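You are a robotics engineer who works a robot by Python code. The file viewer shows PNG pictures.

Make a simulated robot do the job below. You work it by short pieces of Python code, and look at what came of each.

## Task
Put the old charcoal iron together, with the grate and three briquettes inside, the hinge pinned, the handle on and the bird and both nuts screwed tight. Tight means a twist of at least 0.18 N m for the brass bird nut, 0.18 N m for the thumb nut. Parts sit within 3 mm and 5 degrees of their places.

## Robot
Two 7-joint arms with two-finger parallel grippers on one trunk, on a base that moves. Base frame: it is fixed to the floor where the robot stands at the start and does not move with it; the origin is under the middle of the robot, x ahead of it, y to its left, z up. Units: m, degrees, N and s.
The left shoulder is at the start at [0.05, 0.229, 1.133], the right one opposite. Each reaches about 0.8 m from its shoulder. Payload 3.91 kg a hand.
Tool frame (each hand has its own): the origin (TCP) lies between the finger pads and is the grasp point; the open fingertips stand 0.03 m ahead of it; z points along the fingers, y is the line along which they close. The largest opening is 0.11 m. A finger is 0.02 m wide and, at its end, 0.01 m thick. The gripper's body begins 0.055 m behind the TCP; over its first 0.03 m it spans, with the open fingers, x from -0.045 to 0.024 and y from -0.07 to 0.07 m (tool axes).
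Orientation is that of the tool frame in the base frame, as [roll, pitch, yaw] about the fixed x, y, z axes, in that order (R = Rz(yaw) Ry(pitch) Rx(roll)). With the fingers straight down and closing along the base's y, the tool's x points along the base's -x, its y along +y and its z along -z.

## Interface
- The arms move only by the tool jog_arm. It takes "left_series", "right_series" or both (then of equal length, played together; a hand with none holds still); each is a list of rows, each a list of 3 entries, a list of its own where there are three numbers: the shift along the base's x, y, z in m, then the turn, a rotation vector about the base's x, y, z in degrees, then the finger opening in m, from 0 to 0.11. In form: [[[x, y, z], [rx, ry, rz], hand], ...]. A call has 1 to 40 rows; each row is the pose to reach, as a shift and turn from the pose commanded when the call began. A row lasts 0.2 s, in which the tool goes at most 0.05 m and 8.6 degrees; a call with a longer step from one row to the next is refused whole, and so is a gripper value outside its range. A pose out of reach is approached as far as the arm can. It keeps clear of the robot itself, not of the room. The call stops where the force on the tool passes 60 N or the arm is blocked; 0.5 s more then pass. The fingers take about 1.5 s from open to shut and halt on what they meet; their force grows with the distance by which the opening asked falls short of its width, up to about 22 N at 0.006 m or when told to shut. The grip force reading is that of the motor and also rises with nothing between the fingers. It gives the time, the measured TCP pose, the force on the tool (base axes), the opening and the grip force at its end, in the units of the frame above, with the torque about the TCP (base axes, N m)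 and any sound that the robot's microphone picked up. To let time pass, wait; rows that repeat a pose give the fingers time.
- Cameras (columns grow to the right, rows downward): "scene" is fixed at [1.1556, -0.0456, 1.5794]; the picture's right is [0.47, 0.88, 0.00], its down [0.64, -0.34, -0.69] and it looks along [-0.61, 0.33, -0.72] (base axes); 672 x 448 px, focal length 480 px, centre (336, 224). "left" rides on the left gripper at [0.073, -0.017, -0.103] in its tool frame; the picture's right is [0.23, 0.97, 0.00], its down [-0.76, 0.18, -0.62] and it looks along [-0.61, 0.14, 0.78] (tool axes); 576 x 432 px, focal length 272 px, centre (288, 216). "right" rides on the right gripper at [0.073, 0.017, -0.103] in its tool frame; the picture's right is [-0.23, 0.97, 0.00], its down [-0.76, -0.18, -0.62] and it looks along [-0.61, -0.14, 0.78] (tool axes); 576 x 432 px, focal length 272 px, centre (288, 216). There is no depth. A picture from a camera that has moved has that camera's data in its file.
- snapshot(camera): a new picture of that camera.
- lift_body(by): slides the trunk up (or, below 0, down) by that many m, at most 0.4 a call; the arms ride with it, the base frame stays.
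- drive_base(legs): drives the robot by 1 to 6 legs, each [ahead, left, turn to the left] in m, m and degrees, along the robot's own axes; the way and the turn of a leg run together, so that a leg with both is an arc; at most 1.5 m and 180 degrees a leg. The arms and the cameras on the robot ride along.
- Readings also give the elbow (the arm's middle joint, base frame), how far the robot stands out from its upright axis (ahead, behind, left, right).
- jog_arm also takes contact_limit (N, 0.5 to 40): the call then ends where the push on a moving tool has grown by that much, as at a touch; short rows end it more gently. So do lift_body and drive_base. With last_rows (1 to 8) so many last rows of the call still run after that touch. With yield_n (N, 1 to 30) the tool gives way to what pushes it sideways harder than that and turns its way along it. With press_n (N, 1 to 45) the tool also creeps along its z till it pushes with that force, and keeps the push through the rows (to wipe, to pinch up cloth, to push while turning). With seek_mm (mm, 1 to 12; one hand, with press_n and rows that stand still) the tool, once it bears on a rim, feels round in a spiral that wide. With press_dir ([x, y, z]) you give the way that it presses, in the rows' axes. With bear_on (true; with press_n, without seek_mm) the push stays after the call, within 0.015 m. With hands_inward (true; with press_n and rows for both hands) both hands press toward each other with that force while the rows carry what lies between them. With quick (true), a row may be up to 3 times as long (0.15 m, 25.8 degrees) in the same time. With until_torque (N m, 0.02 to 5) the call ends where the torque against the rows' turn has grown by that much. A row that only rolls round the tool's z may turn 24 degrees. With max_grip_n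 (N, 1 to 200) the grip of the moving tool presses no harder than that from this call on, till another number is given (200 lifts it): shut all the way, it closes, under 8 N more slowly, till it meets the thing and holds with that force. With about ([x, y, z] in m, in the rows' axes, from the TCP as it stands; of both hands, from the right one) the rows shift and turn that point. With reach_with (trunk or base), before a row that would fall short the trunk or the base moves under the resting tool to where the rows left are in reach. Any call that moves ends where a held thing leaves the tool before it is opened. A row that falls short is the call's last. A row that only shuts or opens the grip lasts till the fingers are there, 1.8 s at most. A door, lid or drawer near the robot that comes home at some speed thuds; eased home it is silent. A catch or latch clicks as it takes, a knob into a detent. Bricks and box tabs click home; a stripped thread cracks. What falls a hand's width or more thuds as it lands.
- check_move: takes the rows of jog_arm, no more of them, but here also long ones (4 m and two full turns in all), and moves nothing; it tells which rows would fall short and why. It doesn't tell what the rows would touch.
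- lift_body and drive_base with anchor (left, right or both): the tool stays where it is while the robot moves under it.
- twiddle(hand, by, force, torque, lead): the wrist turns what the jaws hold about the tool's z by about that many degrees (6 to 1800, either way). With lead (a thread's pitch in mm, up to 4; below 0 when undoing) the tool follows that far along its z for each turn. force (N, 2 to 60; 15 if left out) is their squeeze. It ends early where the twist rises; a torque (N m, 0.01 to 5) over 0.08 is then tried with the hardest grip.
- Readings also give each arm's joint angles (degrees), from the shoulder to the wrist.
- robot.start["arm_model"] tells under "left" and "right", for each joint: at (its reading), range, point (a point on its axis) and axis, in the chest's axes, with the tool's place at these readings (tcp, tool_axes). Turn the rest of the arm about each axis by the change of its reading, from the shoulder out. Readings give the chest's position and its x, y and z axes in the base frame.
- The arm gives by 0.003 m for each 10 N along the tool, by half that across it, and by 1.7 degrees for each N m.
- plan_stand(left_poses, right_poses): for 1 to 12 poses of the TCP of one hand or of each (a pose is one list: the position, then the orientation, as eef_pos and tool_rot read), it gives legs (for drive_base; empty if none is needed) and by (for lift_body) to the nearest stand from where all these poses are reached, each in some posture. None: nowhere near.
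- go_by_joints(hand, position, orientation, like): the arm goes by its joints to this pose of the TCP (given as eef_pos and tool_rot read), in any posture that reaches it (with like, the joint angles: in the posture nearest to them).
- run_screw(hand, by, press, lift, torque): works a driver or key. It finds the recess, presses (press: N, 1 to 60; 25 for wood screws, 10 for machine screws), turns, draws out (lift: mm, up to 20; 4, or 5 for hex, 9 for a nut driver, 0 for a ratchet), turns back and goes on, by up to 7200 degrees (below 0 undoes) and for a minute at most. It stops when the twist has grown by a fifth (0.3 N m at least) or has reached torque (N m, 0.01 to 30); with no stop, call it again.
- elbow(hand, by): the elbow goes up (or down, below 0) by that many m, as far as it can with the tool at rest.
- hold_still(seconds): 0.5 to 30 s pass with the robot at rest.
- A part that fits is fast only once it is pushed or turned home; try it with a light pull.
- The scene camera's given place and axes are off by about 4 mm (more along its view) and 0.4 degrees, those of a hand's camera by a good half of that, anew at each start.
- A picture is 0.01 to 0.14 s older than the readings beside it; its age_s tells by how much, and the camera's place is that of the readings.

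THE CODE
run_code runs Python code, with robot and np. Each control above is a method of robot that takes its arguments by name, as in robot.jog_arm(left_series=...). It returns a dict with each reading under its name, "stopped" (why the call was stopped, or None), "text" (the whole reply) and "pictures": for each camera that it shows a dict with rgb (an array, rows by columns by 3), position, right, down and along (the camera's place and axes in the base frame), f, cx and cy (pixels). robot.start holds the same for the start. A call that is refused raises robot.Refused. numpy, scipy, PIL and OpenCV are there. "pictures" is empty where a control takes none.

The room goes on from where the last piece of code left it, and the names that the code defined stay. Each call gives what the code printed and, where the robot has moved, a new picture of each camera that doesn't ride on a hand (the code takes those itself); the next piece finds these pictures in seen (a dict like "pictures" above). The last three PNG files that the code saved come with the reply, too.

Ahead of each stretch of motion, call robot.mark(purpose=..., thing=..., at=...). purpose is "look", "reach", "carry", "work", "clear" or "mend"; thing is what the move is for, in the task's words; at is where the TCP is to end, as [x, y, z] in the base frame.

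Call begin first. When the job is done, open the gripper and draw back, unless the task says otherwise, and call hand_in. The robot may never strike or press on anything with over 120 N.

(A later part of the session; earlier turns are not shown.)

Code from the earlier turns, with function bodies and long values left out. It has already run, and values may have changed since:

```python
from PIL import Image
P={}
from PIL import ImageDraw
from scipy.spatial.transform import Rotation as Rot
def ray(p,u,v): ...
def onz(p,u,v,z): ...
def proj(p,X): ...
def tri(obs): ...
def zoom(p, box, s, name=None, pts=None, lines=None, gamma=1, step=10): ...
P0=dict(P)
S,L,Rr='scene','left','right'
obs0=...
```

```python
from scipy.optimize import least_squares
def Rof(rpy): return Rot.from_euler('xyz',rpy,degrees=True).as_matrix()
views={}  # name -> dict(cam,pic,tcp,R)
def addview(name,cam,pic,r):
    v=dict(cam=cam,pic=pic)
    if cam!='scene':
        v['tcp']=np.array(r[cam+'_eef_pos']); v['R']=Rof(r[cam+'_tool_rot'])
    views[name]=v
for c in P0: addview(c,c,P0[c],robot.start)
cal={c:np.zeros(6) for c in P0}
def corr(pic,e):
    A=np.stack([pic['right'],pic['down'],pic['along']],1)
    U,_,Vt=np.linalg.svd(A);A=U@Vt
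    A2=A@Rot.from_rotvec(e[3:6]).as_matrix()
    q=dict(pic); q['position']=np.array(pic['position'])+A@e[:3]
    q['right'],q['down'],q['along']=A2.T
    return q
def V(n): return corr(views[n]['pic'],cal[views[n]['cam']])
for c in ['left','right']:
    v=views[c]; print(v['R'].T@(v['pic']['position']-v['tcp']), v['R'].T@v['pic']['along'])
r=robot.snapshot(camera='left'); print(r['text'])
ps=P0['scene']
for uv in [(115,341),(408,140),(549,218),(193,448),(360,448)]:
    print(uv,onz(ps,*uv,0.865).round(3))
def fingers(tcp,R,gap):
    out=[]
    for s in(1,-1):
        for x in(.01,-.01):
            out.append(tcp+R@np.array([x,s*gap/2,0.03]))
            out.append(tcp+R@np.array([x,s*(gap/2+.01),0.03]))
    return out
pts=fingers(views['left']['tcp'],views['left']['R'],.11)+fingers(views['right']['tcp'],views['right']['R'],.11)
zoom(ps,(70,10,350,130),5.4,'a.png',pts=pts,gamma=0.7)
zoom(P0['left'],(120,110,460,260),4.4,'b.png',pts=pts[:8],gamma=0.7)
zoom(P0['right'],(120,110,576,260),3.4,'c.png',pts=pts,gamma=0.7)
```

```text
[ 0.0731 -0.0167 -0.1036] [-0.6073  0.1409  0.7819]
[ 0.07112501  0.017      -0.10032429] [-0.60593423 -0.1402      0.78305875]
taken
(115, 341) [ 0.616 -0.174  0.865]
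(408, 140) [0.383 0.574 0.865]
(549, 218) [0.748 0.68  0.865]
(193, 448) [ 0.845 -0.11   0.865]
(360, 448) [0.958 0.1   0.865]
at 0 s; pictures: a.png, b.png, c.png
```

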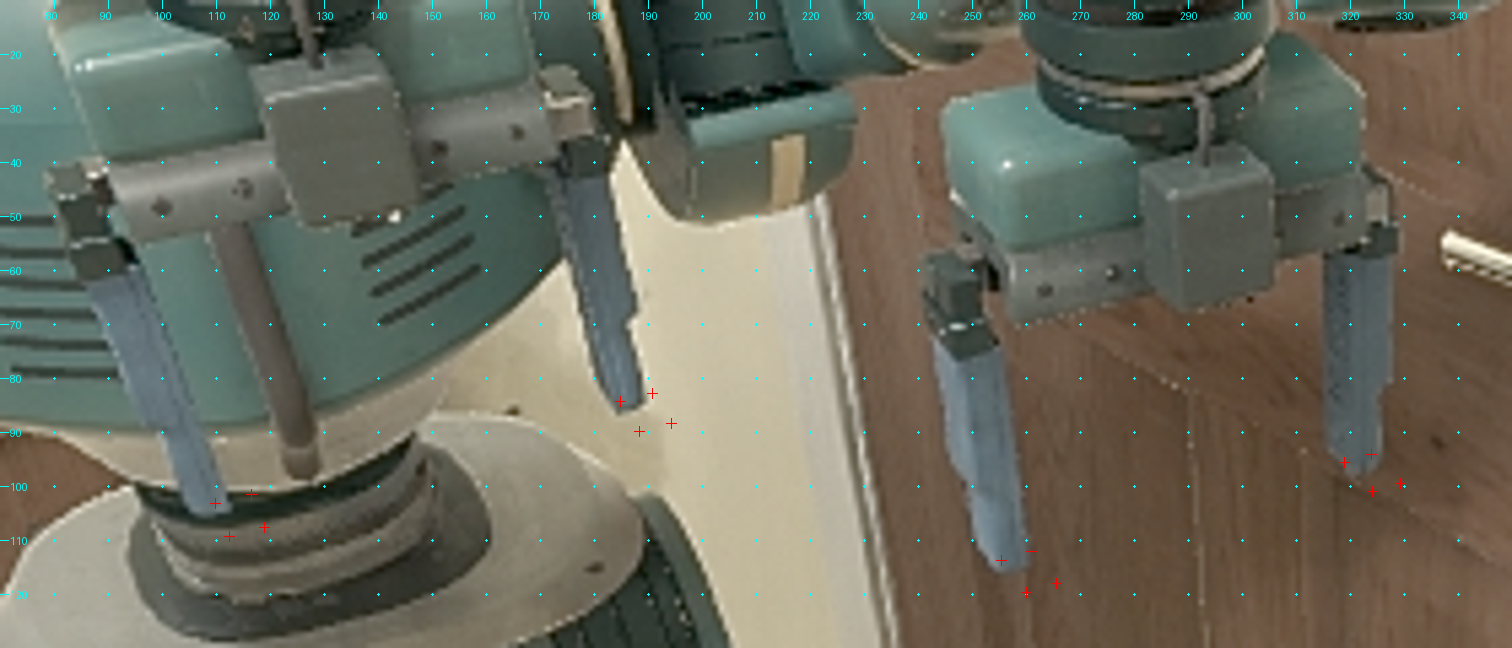

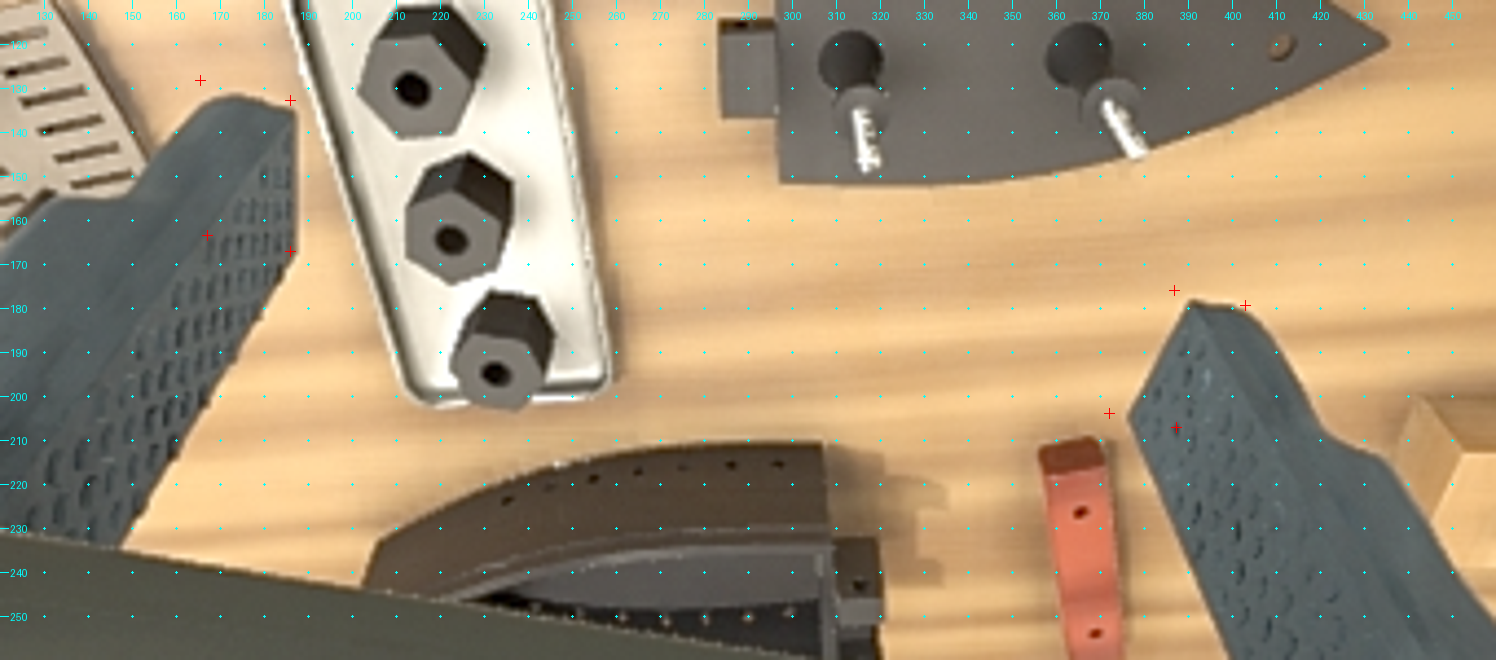

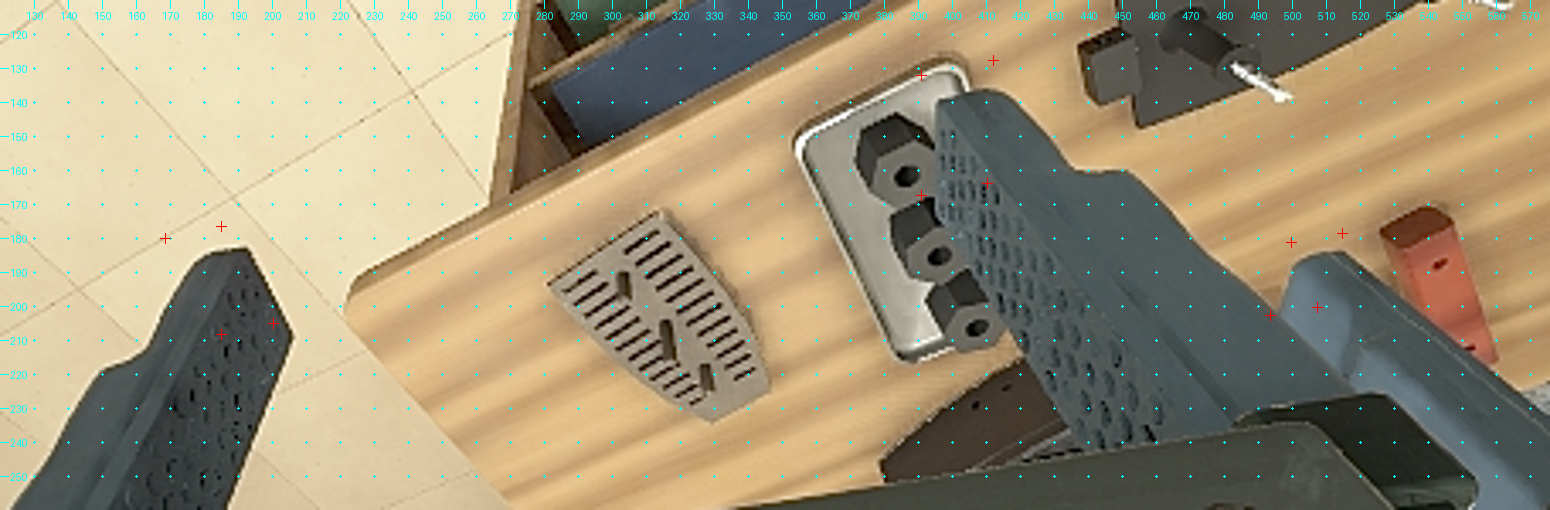

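```python
OBS={k:dict(v) for k,v in obs0.items()}
# fingertip corners: (view, hand pose view, sx, sy, extra y, gap, uv, sigma)
FING=[('left','left',1,-1,0,.11,(187,135.6),1),('left','left',-1,-1,0,.11,(187,167.2),1),('left','left',1,1,0,.11,(391,178.2),1),('left','left',-1,1,0,.11,(376.4,204.3),1),
('right','right',1,-1,0,.11,(192.6,182.9),1),('right','right',-1,-1,0,.11,(206.2,208.2),1),('right','right',1,1,0,.11,(395.4,139.6),1),('right','right',-1,1,0,.11,(395.6,173),1),
('scene','left',-1,-1,0,.11,(260,115),1),('scene','left',-1,1,0,.11,(319.5,97.8),1),('scene','right',-1,-1,0,.11,(112.5,104.8),1),('scene','right',-1,1,0,.11,(184,86.5),1)]
PTS={}
def BA(verbose=True):
    cams=['scene','left','right']; names=[k for k in OBS if len(OBS[k])>1]
    X0=[tri([(V(n),*uv[:2]) for n,uv in OBS[k].items()])[0] for k in names]
    x0=np.concatenate([np.concatenate([cal[c] for c in cams]),[0.0092,0.03,0],np.concatenate(X0)])
    def f(x,show=False):
        e={c:x[6*i:6*i+6] for i,c in enumerate(cams)}; w,zt,dg=x[18:21]
        W={n:corr(v['pic'],e[v['cam']]) for n,v in views.items()}
        res=[e['scene']/[.004,.004,.007,.007,.007,.007],e['left']/([.0025]*3+[.0045]*3),e['right']/([.0025]*3+[.0045]*3),[(w-.0095)/.001,(zt-.03)/.0007,dg/.0005]]
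        for i,k in enumerate(names):
            X=x[21+3*i:24+3*i]; ee={}
            for n,uv in OBS[k].items():
                d=proj(W[n],X)-uv[:2]; res.append(d/(uv[2] if len(uv)>2 else 0.4)); ee[n]=tuple(d.round(1).tolist())
            if show: print(k,X.round(4),ee)
            PTS[k]=X.copy()
        for n,h,sx,sy,ey,g,uv,sg in FING:
            X=views[h]['tcp']+views[h]['R']@np.array([sx*w,sy*(g/2+ey+dg),zt]); d=proj(W[n],X)-uv; res.append(d/sg)
            if show: print(n,h,d.round(1),end='; ')
        return np.concatenate(res)
    s=least_squares(f,x0,loss='soft_l1',f_scale=2,x_scale=0.003)
    f(s.x,verbose)
    for i,c in enumerate(cams):
        cal[c]=s.x[6*i:6*i+6]; print('\n',c,(cal[c][:3]*1000).round(1),np.degrees(cal[c][3:]).round(2),end='')
    print(s.x[18:21],s.cost)
BA()
TH=np.radians(17.3)
def uv_(X): X=np.array(X); return np.array([X[0]*np.cos(TH)+X[1]*np.sin(TH),-X[0]*np.sin(TH)+X[1]*np.cos(TH),X[2]]).round(3)
ps=V('scene'); ZT=PTS['tipbot'][2]
for uv,z in [((115,341),ZT),((408,140),ZT),((549,218),ZT),((360,448),ZT),((248,215),0),((271,230),0),((371.3,373.8),ZT+.016),((338.3,415),ZT+.005),((150,305),0),((240,245),0.1),((245,243),0.1)]:
    X=onz(ps,*uv,z);print(uv,X.round(3),uv_(X))
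for n,uv in [('right',(279,80)),('left',(208,35)),('left',(387,20)),('left',(397,5))]:
    X=onz(V(n),*uv,0);print(n,uv,X.round(3),uv_(X))
o,d=ray(ps,387,68)
for t in np.arange(1.0,1.6,.1): print(uv_(o+t*d))
zoom(ps,(0,0,440,330),3.4,'a.png',gamma=0.7,step=20)
```

```text
b1 [0.5766 0.1433 0.8966] {'scene': (-0.0, 0.1), 'left': (-0.2, 0.0), 'right': (0.3, -0.1)}
b2 [0.6262 0.1588 0.8968] {'scene': (-0.1, 0.1), 'left': (-0.1, 0.0), 'right': (0.2, -0.1)}
b3 [0.6771 0.1788 0.8965] {'scene': (-0.2, 0.1), 'left': (0.0, 0.0), 'right': (0.2, 0.0)}
g_rl [0.5845 0.0237 0.8678] {'scene': (0.6, -0.2), 'left': (0.0, 0.0), 'right': (-0.8, 0.0)}
g_rr [ 0.6162 -0.044   0.8682] {'scene': (0.0, 0.1), 'left': (-0.2, -0.2), 'right': (0.4, 0.2)}
g_fl [0.7221 0.0689 0.8685] {'scene': (0.1, -0.0), 'right': (-0.1, 0.0)}
g_fr [0.7399 0.0303 0.868 ] {'scene': (0.1, -0.0), 'right': (-0.2, 0.0)}
sp1 [ 0.6201 -0.0021  0.8921] {'scene': (-0.1, -0.0), 'left': (0.1, 0.0)}
lid_c1 [0.5139 0.2438 0.8621] {'scene': (-0.1, -0.0), 'left': (-0.0, 0.3), 'right': (-0.1, -0.3)}
lid_c2 [0.5967 0.2659 0.862 ] {'scene': (0.0, 0.1), 'left': (-0.1, -0.2), 'right': (0.1, 0.1)}
lid_tip [0.5033 0.4502 0.8616] {'scene': (-0.0, 0.0), 'left': (0.0, 0.0)}
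lid_hole [0.5126 0.4156 0.8625] {'scene': (0.2, -0.2), 'left': (-0.2, -0.1)}
st1 [0.5493 0.2781 0.9419] {'scene': (0.1, -0.2), 'left': (0.3, -0.4), 'right': (-0.2, 0.5)}
st2 [0.5292 0.3504 0.9422] {'scene': (-0.2, 0.1), 'left': (0.1, 0.1), 'right': (-0.0, -0.0)}
nut1 [0.4704 0.526  0.8705] {'scene': (0.0, -0.0), 'left': (-0.0, -0.0)}
pin [0.6516 0.5777 0.9289] {'scene': (-0.1, 0.2), 'left': (0.1, 0.1)}
h1 [0.7035 0.4219 0.8804] {'scene': (0.0, -0.0), 'left': (-0.0, -0.0), 'right': (-0.0, 0.0)}
h2 [0.7698 0.4574 0.8802] {'scene': (-0.1, 0.1), 'left': (0.1, -0.0), 'right': (0.1, 0.1)}
blk [0.6294 0.542  0.897 ] {'scene': (-0.0, 0.0), 'left': (0.0, 0.0)}
tipbot [0.8077 0.1333 0.8602] {'scene': (0.1, -0.1), 'left': (-0.1, 0.3), 'right': (-0.2, -0.4)}
left left [ 0.5 -0.5]; left left [0.5 0.2]; left left [-0.9  0.1]; left left [-0.4  0.3]; right right [-0.2  0. ]; right right [-0.1  0.8]; right right [ 0.4 -0. ]; right right [-0.1 -1.2]; scene left [ 0.2 -0.1]; scene left [0.4 0. ]; scene right [-0.4 -0.8]; scene right [-1.  -0.3]; 
 scene [4.2 1.8 4.1] [-0.14  0.26 -0.07]
 left [-0.6 -0.9 -0. ] [-0.09 -0.28  0.01]
 right [-2.2 -2.1 -3.3] [ 0.12 -0.3   0.04][0.00941516 0.0299669  0.00061649] 16.956384818485724
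(115, 341) [ 0.62  -0.167  0.86 ] [ 0.543 -0.344  0.86 ]
(408, 140) [0.389 0.581 0.86 ] [0.544 0.439 0.86 ]
(549, 218) [0.753 0.687 0.86 ] [0.924 0.432 0.86 ]
(360, 448) [0.962 0.106 0.86 ] [ 0.95  -0.184  0.86 ]
(248, 215) [-0.405  0.351 -0.   ] [-0.283  0.455 -0.   ]
(271, 230) [-0.268  0.407  0.   ] [-0.135  0.468  0.   ]
(371.3, 373.8) [0.88  0.174 0.876] [ 0.892 -0.095  0.876]
(338.3, 415) [0.908 0.101 0.865] [ 0.897 -0.174  0.865]
(150, 305) [-0.122 -0.166  0.   ] [-0.166 -0.123  0.   ]
(240, 245) [-0.16   0.234  0.1  ] [-0.083  0.271  0.1  ]
(245, 243) [-0.161  0.256  0.1  ] [-0.077  0.292  0.1  ]
right (279, 80) [ 0.596 -0.069  0.   ] [ 0.548 -0.243  0.   ]
left (208, 35) [ 0.595 -0.071  0.   ] [ 0.547 -0.244  0.   ]
left (387, 20) [0.397 0.583 0.   ] [0.552 0.438 0.   ]
left (397, 5) [0.347 0.598 0.   ] [0.51  0.468 0.   ]
[0.554 0.316 1.104]
[0.5   0.386 1.057]
[0.447 0.456 1.009]
[0.393 0.526 0.962]
[0.339 0.596 0.915]
[0.285 0.666 0.868]
[0.232 0.736 0.821]
at 0 s; pictures: a.png
```

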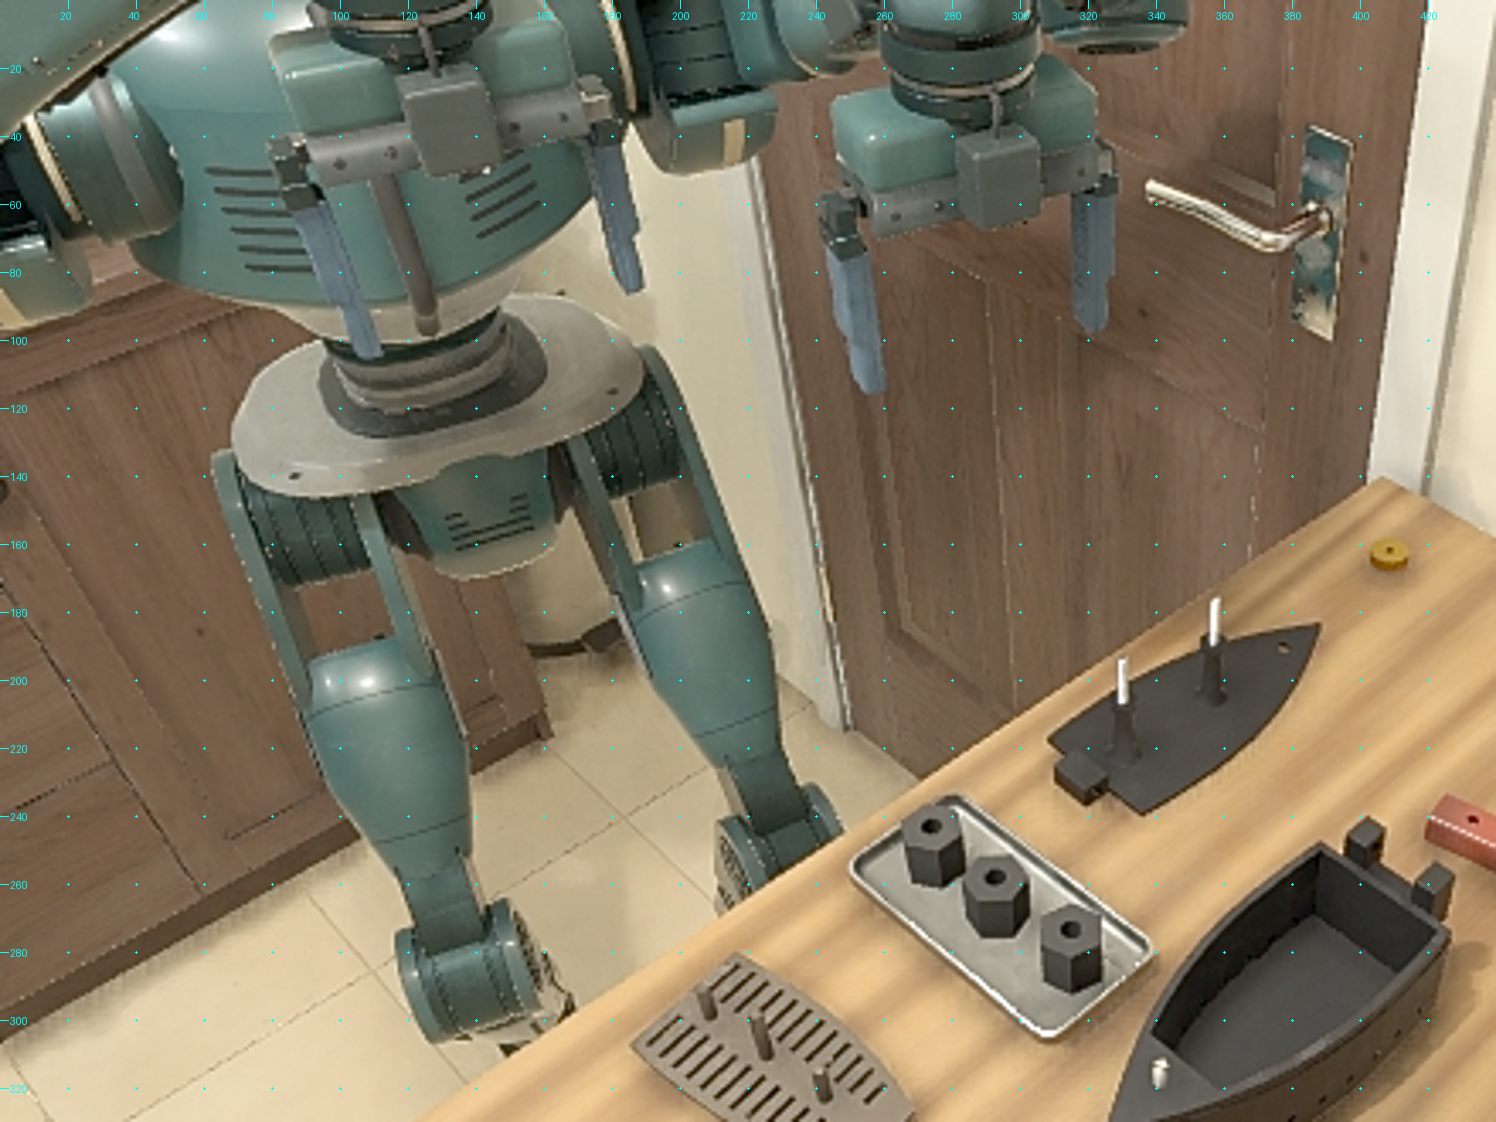

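```python
OBS['body_c1']={S:(388.3,247.4),L:(309.3,233.2,0.8)}
OBS['lug1_a']={S:(402.4,239.9),L:(320.8,245.6,0.6)}
OBS['lug1_b']={S:(407.8,243.7),L:(320.8,251.9,0.6)}
BA(False)
for k in ['body_c1','lug1_a','lug1_b']: print(k,PTS[k].round(4),uv_(PTS[k]))
ps=V('scene')
for z in (0.908,.91,0.912,0.914): print(z,onz(ps,324.8,333.3,z).round(4))
zb=0.911
for nm,uv in dict(c1=(388.3,247.4),c2=(426.9,274.4),tip=(324.8,333.3),stud=(341,318.3),i1=(388.4,249.8),i2=(422.5,273.9),f1=(338.5,303.7),f2=(359.5,320.5)).items():
    X=onz(ps,*uv,zb);print(nm,X.round(4),uv_(X))
for nm,uv in dict(s1=(208.8,298),s2=(225.5,310),s3=(242.6,322.4)).items():
    X=onz(ps,*uv,.868);print(nm,X.round(4),uv_(X))
print(onz(ps,222.5,298.5,.898).round(4),onz(ps,241.3,315,.89).round(4),onz(ps,206.9,291.3,.89).round(4))
AM=robot.start['arm_model']
def fk(hand,q,chest):
    m=AM[hand]; T=np.eye(4); pts=[]
    for i in range(7):
        a=np.array(m['axis'][i]);p=np.array(m['point'][i])
        pts.append((T@np.append(p,1))[:3]+chest)
        Rm=Rot.from_rotvec(a*np.radians(q[i]-m['at'][i])).as_matrix()
        M=np.eye(4);M[:3,:3]=Rm;M[:3,3]=p-Rm@p;T=T@M
    return (T@np.append(m['tcp'],1))[:3]+chest,T[:3,:3]@np.array(m['tool_axes']).T,pts
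def ik(hand,p,Rm,chest,q0,w=0.002):
    m=AM[hand];lo,hi=np.array(m['range']).T
    def f(q):
        x,Rq,_=fk(hand,q,chest)
        return np.concatenate([(x-p)*1000,np.degrees(Rot.from_matrix(Rq@Rm.T).as_rotvec())*3,w*(q-q0)])
    s=least_squares(f,np.clip(q0,lo+.01,hi-.01),bounds=(lo,hi))
    return s.x,np.linalg.norm(s.fun[:6])
def Rh(psi,tilt=0):
    # psi: heading (base) of the tool's -x ; tilt>0 leans the fingers toward that heading
    return Rot.from_euler('z',psi,degrees=True).as_matrix()@Rot.from_euler('y',-tilt,degrees=True).as_matrix()@np.diag([-1.,1,-1])
def rpy(Rm): return Rot.from_matrix(Rm).as_euler('xyz',degrees=True)
for ch in ([0.30,-0.14,1.134],[0.30,-0.14,1.22]):
  print(ch)
  for nm,p,psi in [('grate',(.662,.018,.905),114),('body',(.76,.26,.905),60),('b1',(.577,.143,.905),60),('b1up',(.577,.143,1.0),60),('lid',(.53,.35,.91),107),('nut1',(.47,.526,.89),107),('pin',(.652,.578,.95),107),('pin',(.652,.578,1.02),107),('bird',(.908,.101,.91),107),('nut2',(.88,.174,.89),107),('nutplace',(.76,.3,1.02),107)]:
    q,e=ik('left',np.array(p),Rh(psi),np.array(ch),np.array([107,39,-77,81,-78,100,-60.]))
    print(nm,q.round(),round(e,1),uv_(fk('left',q,np.array(ch))[2][3]))
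```

```text
scene [3.7 2.2 4.5] [-0.12  0.28 -0.06]
 left [-0.6 -0.9 -0.1] [-0.1  -0.29 -0.  ]
 right [-2.1 -2.1 -3.4] [ 0.1  -0.31  0.04][0.00942257 0.02996717 0.00064873] 17.86125450217035
body_c1 [0.7059 0.3128 0.9233] [0.767 0.089 0.923]
lug1_a [0.7144 0.3349 0.9397] [0.782 0.107 0.94 ]
lug1_b [0.7271 0.338  0.9408] [0.795 0.106 0.941]
0.908 [0.7989 0.1353 0.908 ]
0.91 [0.8    0.1348 0.91  ]
0.912 [0.801  0.1343 0.912 ]
0.914 [0.8021 0.1337 0.914 ]
c1 [0.6974 0.3194 0.911 ] [0.761 0.098 0.911]
c2 [0.7817 0.3449 0.911 ] [0.849 0.097 0.911]
tip [0.8005 0.1345 0.911 ] [ 0.804 -0.11   0.911]
stud [0.7886 0.1702 0.911 ] [ 0.804 -0.072  0.911]
i1 [0.7024 0.3164 0.911 ] [0.765 0.093 0.911]
i2 [0.7771 0.3388 0.911 ] [0.843 0.092 0.911]
f1 [0.762  0.1802 0.911 ] [ 0.781 -0.055  0.911]
f2 [0.8063 0.1944 0.911 ] [ 0.828 -0.054  0.911]
s1 [ 0.6167 -0.0022  0.868 ] [ 0.588 -0.185  0.868]
s2 [0.6548 0.0154 0.868 ] [ 0.63  -0.18   0.868]
s3 [0.6923 0.0326 0.868 ] [ 0.671 -0.175  0.868]
[0.6516 0.0163 0.898 ] [0.6923 0.0335 0.89  ] [ 0.6184 -0.0019  0.89  ]
[0.3, -0.14, 1.134]
grate [ 84.  48. -91. 124. -97.  88.  10.] 0.0 [0.637 0.121 1.109]
body [ 87.  69. -93.  94. -92.  84. -95.] 0.0 [0.57  0.21  1.125]
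b1 [ 86.  82. -96. 142. -98.  84. -59.] 0.0 [0.512 0.252 1.128]
b1up [ 98.  81. -84. 141. -78.  98. -59.] 0.0 [0.513 0.251 1.146]
lid [ 92. 116. -98. 125. -94.  85. -64.] 0.0 [0.333 0.29  1.128]
nut1 [  93.  119. -101.   91.  -92.   82. -101.] 0.0 [0.317 0.288 1.124]
pin [  92.   82.  -91.   47.  -90.   91. -107.] 0.0 [0.513 0.251 1.136]
pin [ 103.   79.  -88.   44.  -99.  102. -109.] 0.0 [0.522 0.246 1.152]
bird [ 87.  28. -91.  55. -91.  87. -46.] 0.0 [0.668 0.021 1.118]
nut2 [ 85.  40. -91.  64. -92.  84. -50.] 0.0 [0.653 0.084 1.111]
nutplace [ 98.  70. -86.  88. -88. 101. -55.] 0.0 [0.564 0.215 1.152]
[0.3, -0.14, 1.22]
grate [  71.   46.  -93.  119. -110.   82.    9.] 0.0 [0.63  0.117 1.144]
body [ 78.  65. -97.  89. -95.  72. -95.] 0.0 [0.579 0.2   1.188]
b1 [  75.   77. -105.  136. -114.   73.  -57.] 0.0 [0.528 0.241 1.193]
b1up [ 87.  82. -95. 142. -96.  86. -60.] 0.0 [0.511 0.253 1.215]
lid [  83.  111. -110.  120. -102.   66.  -61.] 0.0 [0.362 0.292 1.224]
nut1 [  89.  113. -116.   86.  -87.   64. -101.] 0.0 [0.345 0.291 1.213]
pin [  78.   79.  -94.   44.  -80.   77. -109.] 0.0 [0.523 0.245 1.202]
pin [  89.   82.  -92.   47.  -89.   88. -107.] 0.0 [0.513 0.251 1.219]
bird [ 79.  25. -92.  49. -93.  78. -49.] 0.0 [0.665 0.007 1.163]
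nut2 [ 76.  37. -92.  57. -93.  75. -52.] 0.0 [0.652 0.068 1.158]
nutplace [ 89.  71. -91.  90. -90.  88. -55.] 0.0 [0.56  0.219 1.218]
at 0 s; pictures: none, as the robot has not moved
```

```python
robot.mark(purpose="reach",thing="grate",at=[0.78,0.085,1.155])
r=robot.drive_base(legs=[[0.29,-0.145,0]])
print(r['text'])
last=r
def look(name,cam='left'):
    s=robot.snapshot(camera=cam); addview(name,cam,s['pictures'][cam],last)
    v=views[name]
    if cam!='scene': print(name,'cam in tool',(v['R'].T@(v['pic']['position']-v['tcp'])).round(4),(v['R'].T@v['pic']['along']).round(4))
    return V(name)
p=look('L1'); q=look('R1','right')
zoom(p,(0,0,576,300),2.6,'a.png',gamma=.7,step=20)
zoom(q,(0,0,576,300),2.6,'b.png',gamma=.7,step=20)
```

```text
t: 2.5
left_eef_pos: [0.7856, 0.0867, 1.1552]
left_tool_rot: [-180.0, 0.0, -179.9]
left_force: [0.7, 0.4, -0.2]
left_moment: [-0.02, 0.01, 0.01]
left_finger_gap: 0.1098
left_gripper_force: 0.0
left_joint angles: [107.8, 39.2, -77.6, 81.2, -78.9, 115.2, -133.9]
left_elbow: [0.5801, 0.2663, 1.2161]
right_eef_pos: [0.712, -0.1221, 1.1948]
right_tool_rot: [180.0, 0.1, -179.9]
right_force: [0.1, -0.1, 0.5]
right_moment: [0.0, -0.01, 0.01]
right_finger_gap: 0.11
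right_gripper_force: 0.1
right_joint angles: [111.4, 5.2, -70.5, 74.7, -73.3, 115.2, -103.0]
right_elbow: [0.6335, -0.3789, 1.2529]
trunk travel left (down, up): [-0.353, 0.15]
robot x, y, heading: [0.2926, -0.1408, 0.1]
stands out: [0.539, 0.295, 0.478, 0.306]
chest position: [0.2953, -0.1421, 1.1326]
chest axes: [[1.0, 0.0015, -0.0003], [-0.0015, 1.0, 0.0002], [0.0003, -0.0002, 1.0]]
L1 cam in tool [ 0.0729 -0.0161 -0.1024] [-0.6064  0.1405  0.7826]
R1 cam in tool [ 0.0735  0.0151 -0.1017] [-0.6059 -0.1423  0.7828]
at 2 s; pictures: scene, a.png, b.png
```

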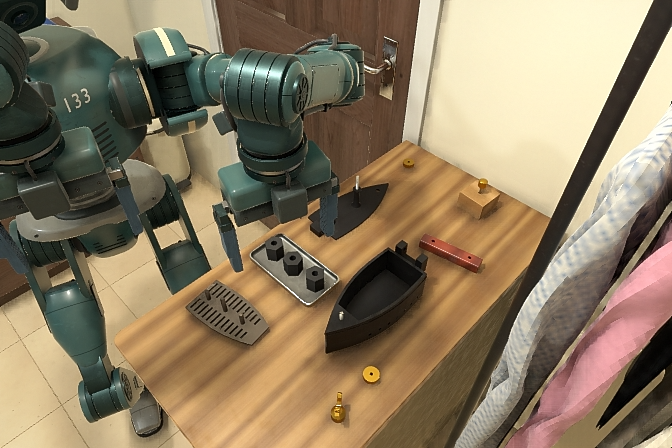

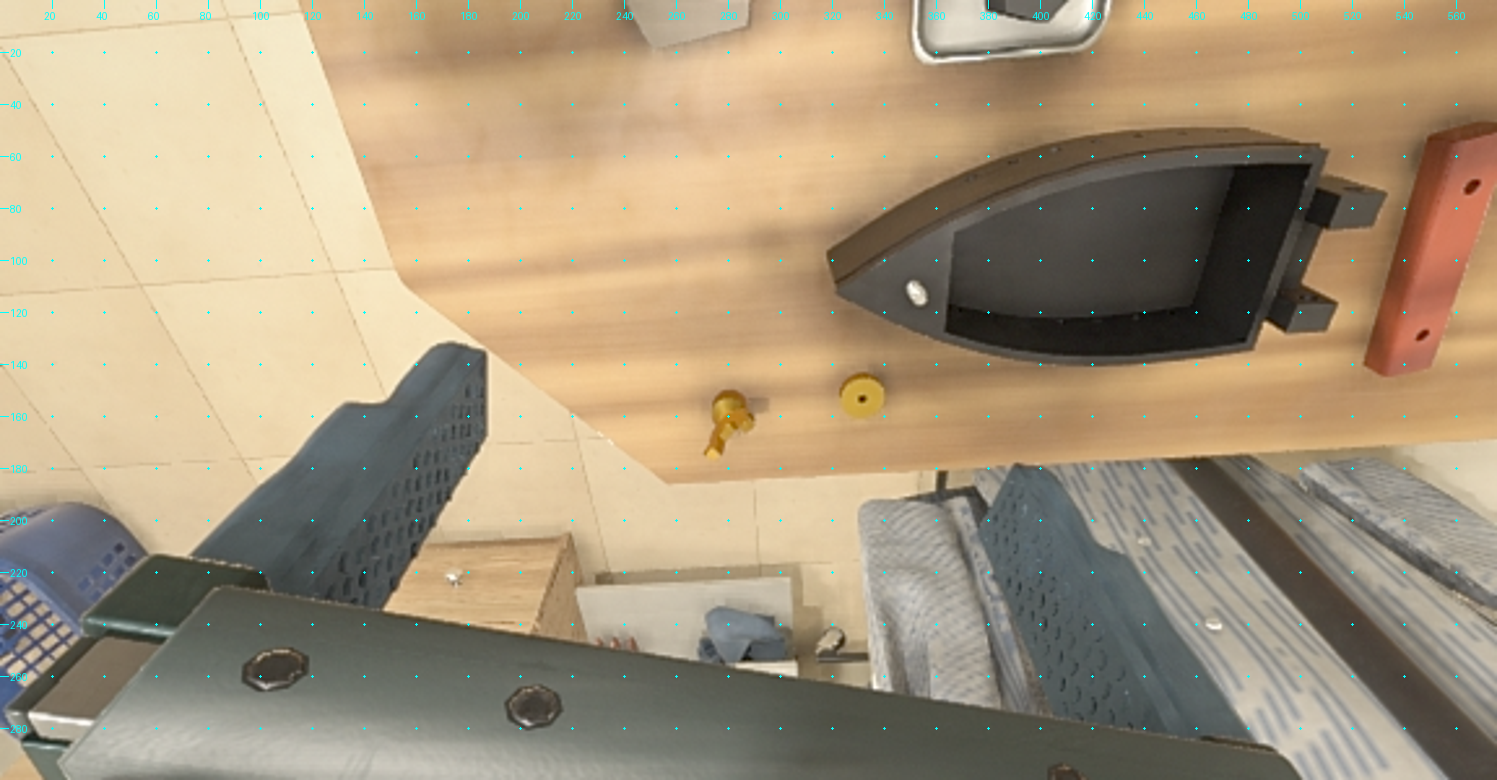

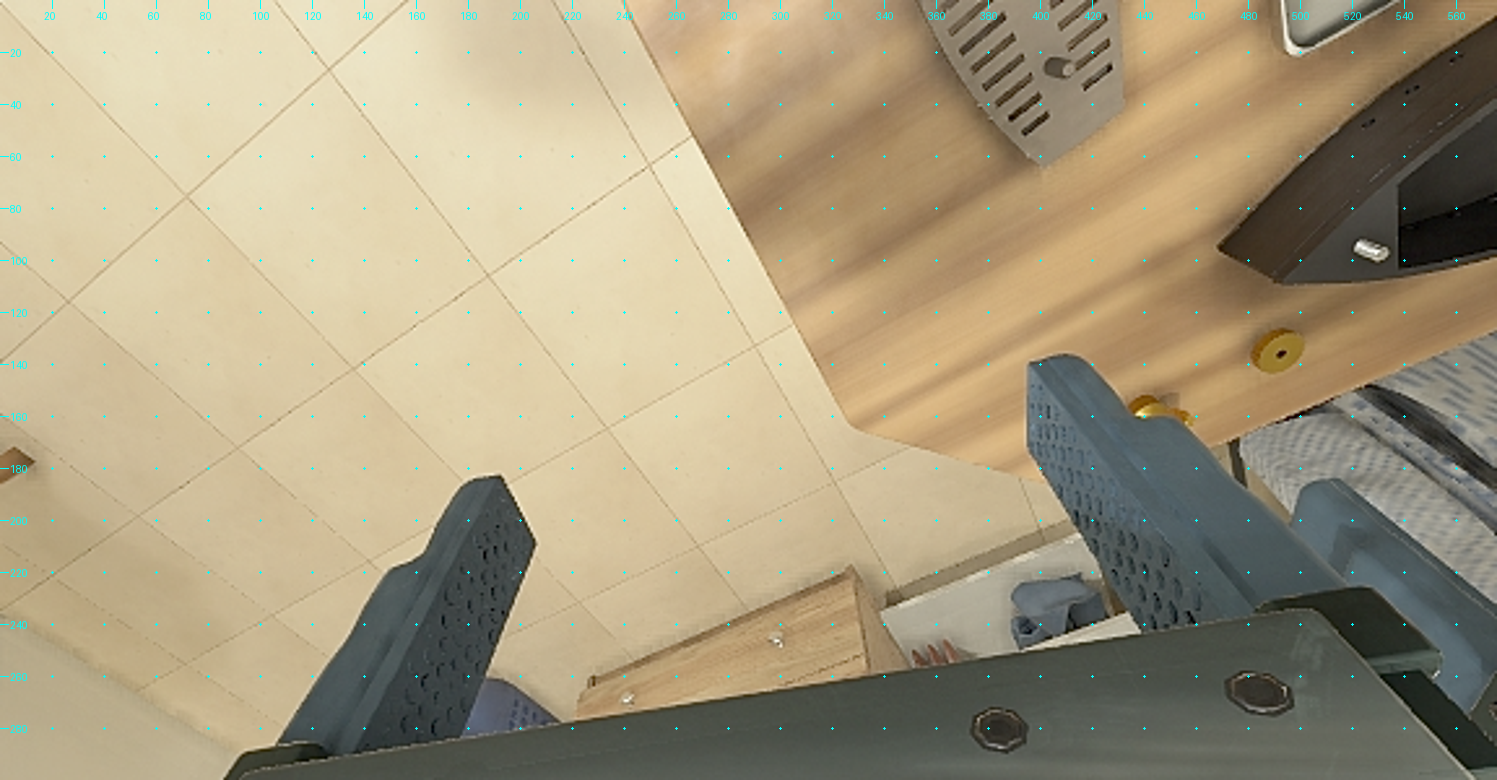

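```python
zoom(V('L1'),(425,40,576,150),10,'a.png',gamma=.55)
zoom(V('L1'),(260,60,410,185),10,'b.png',gamma=.55)
zoom(V('R1'),(380,0,576,150),7.5,'c.png',gamma=.55)
```

```text
at 2 s; pictures: a.png, b.png, c.png
```

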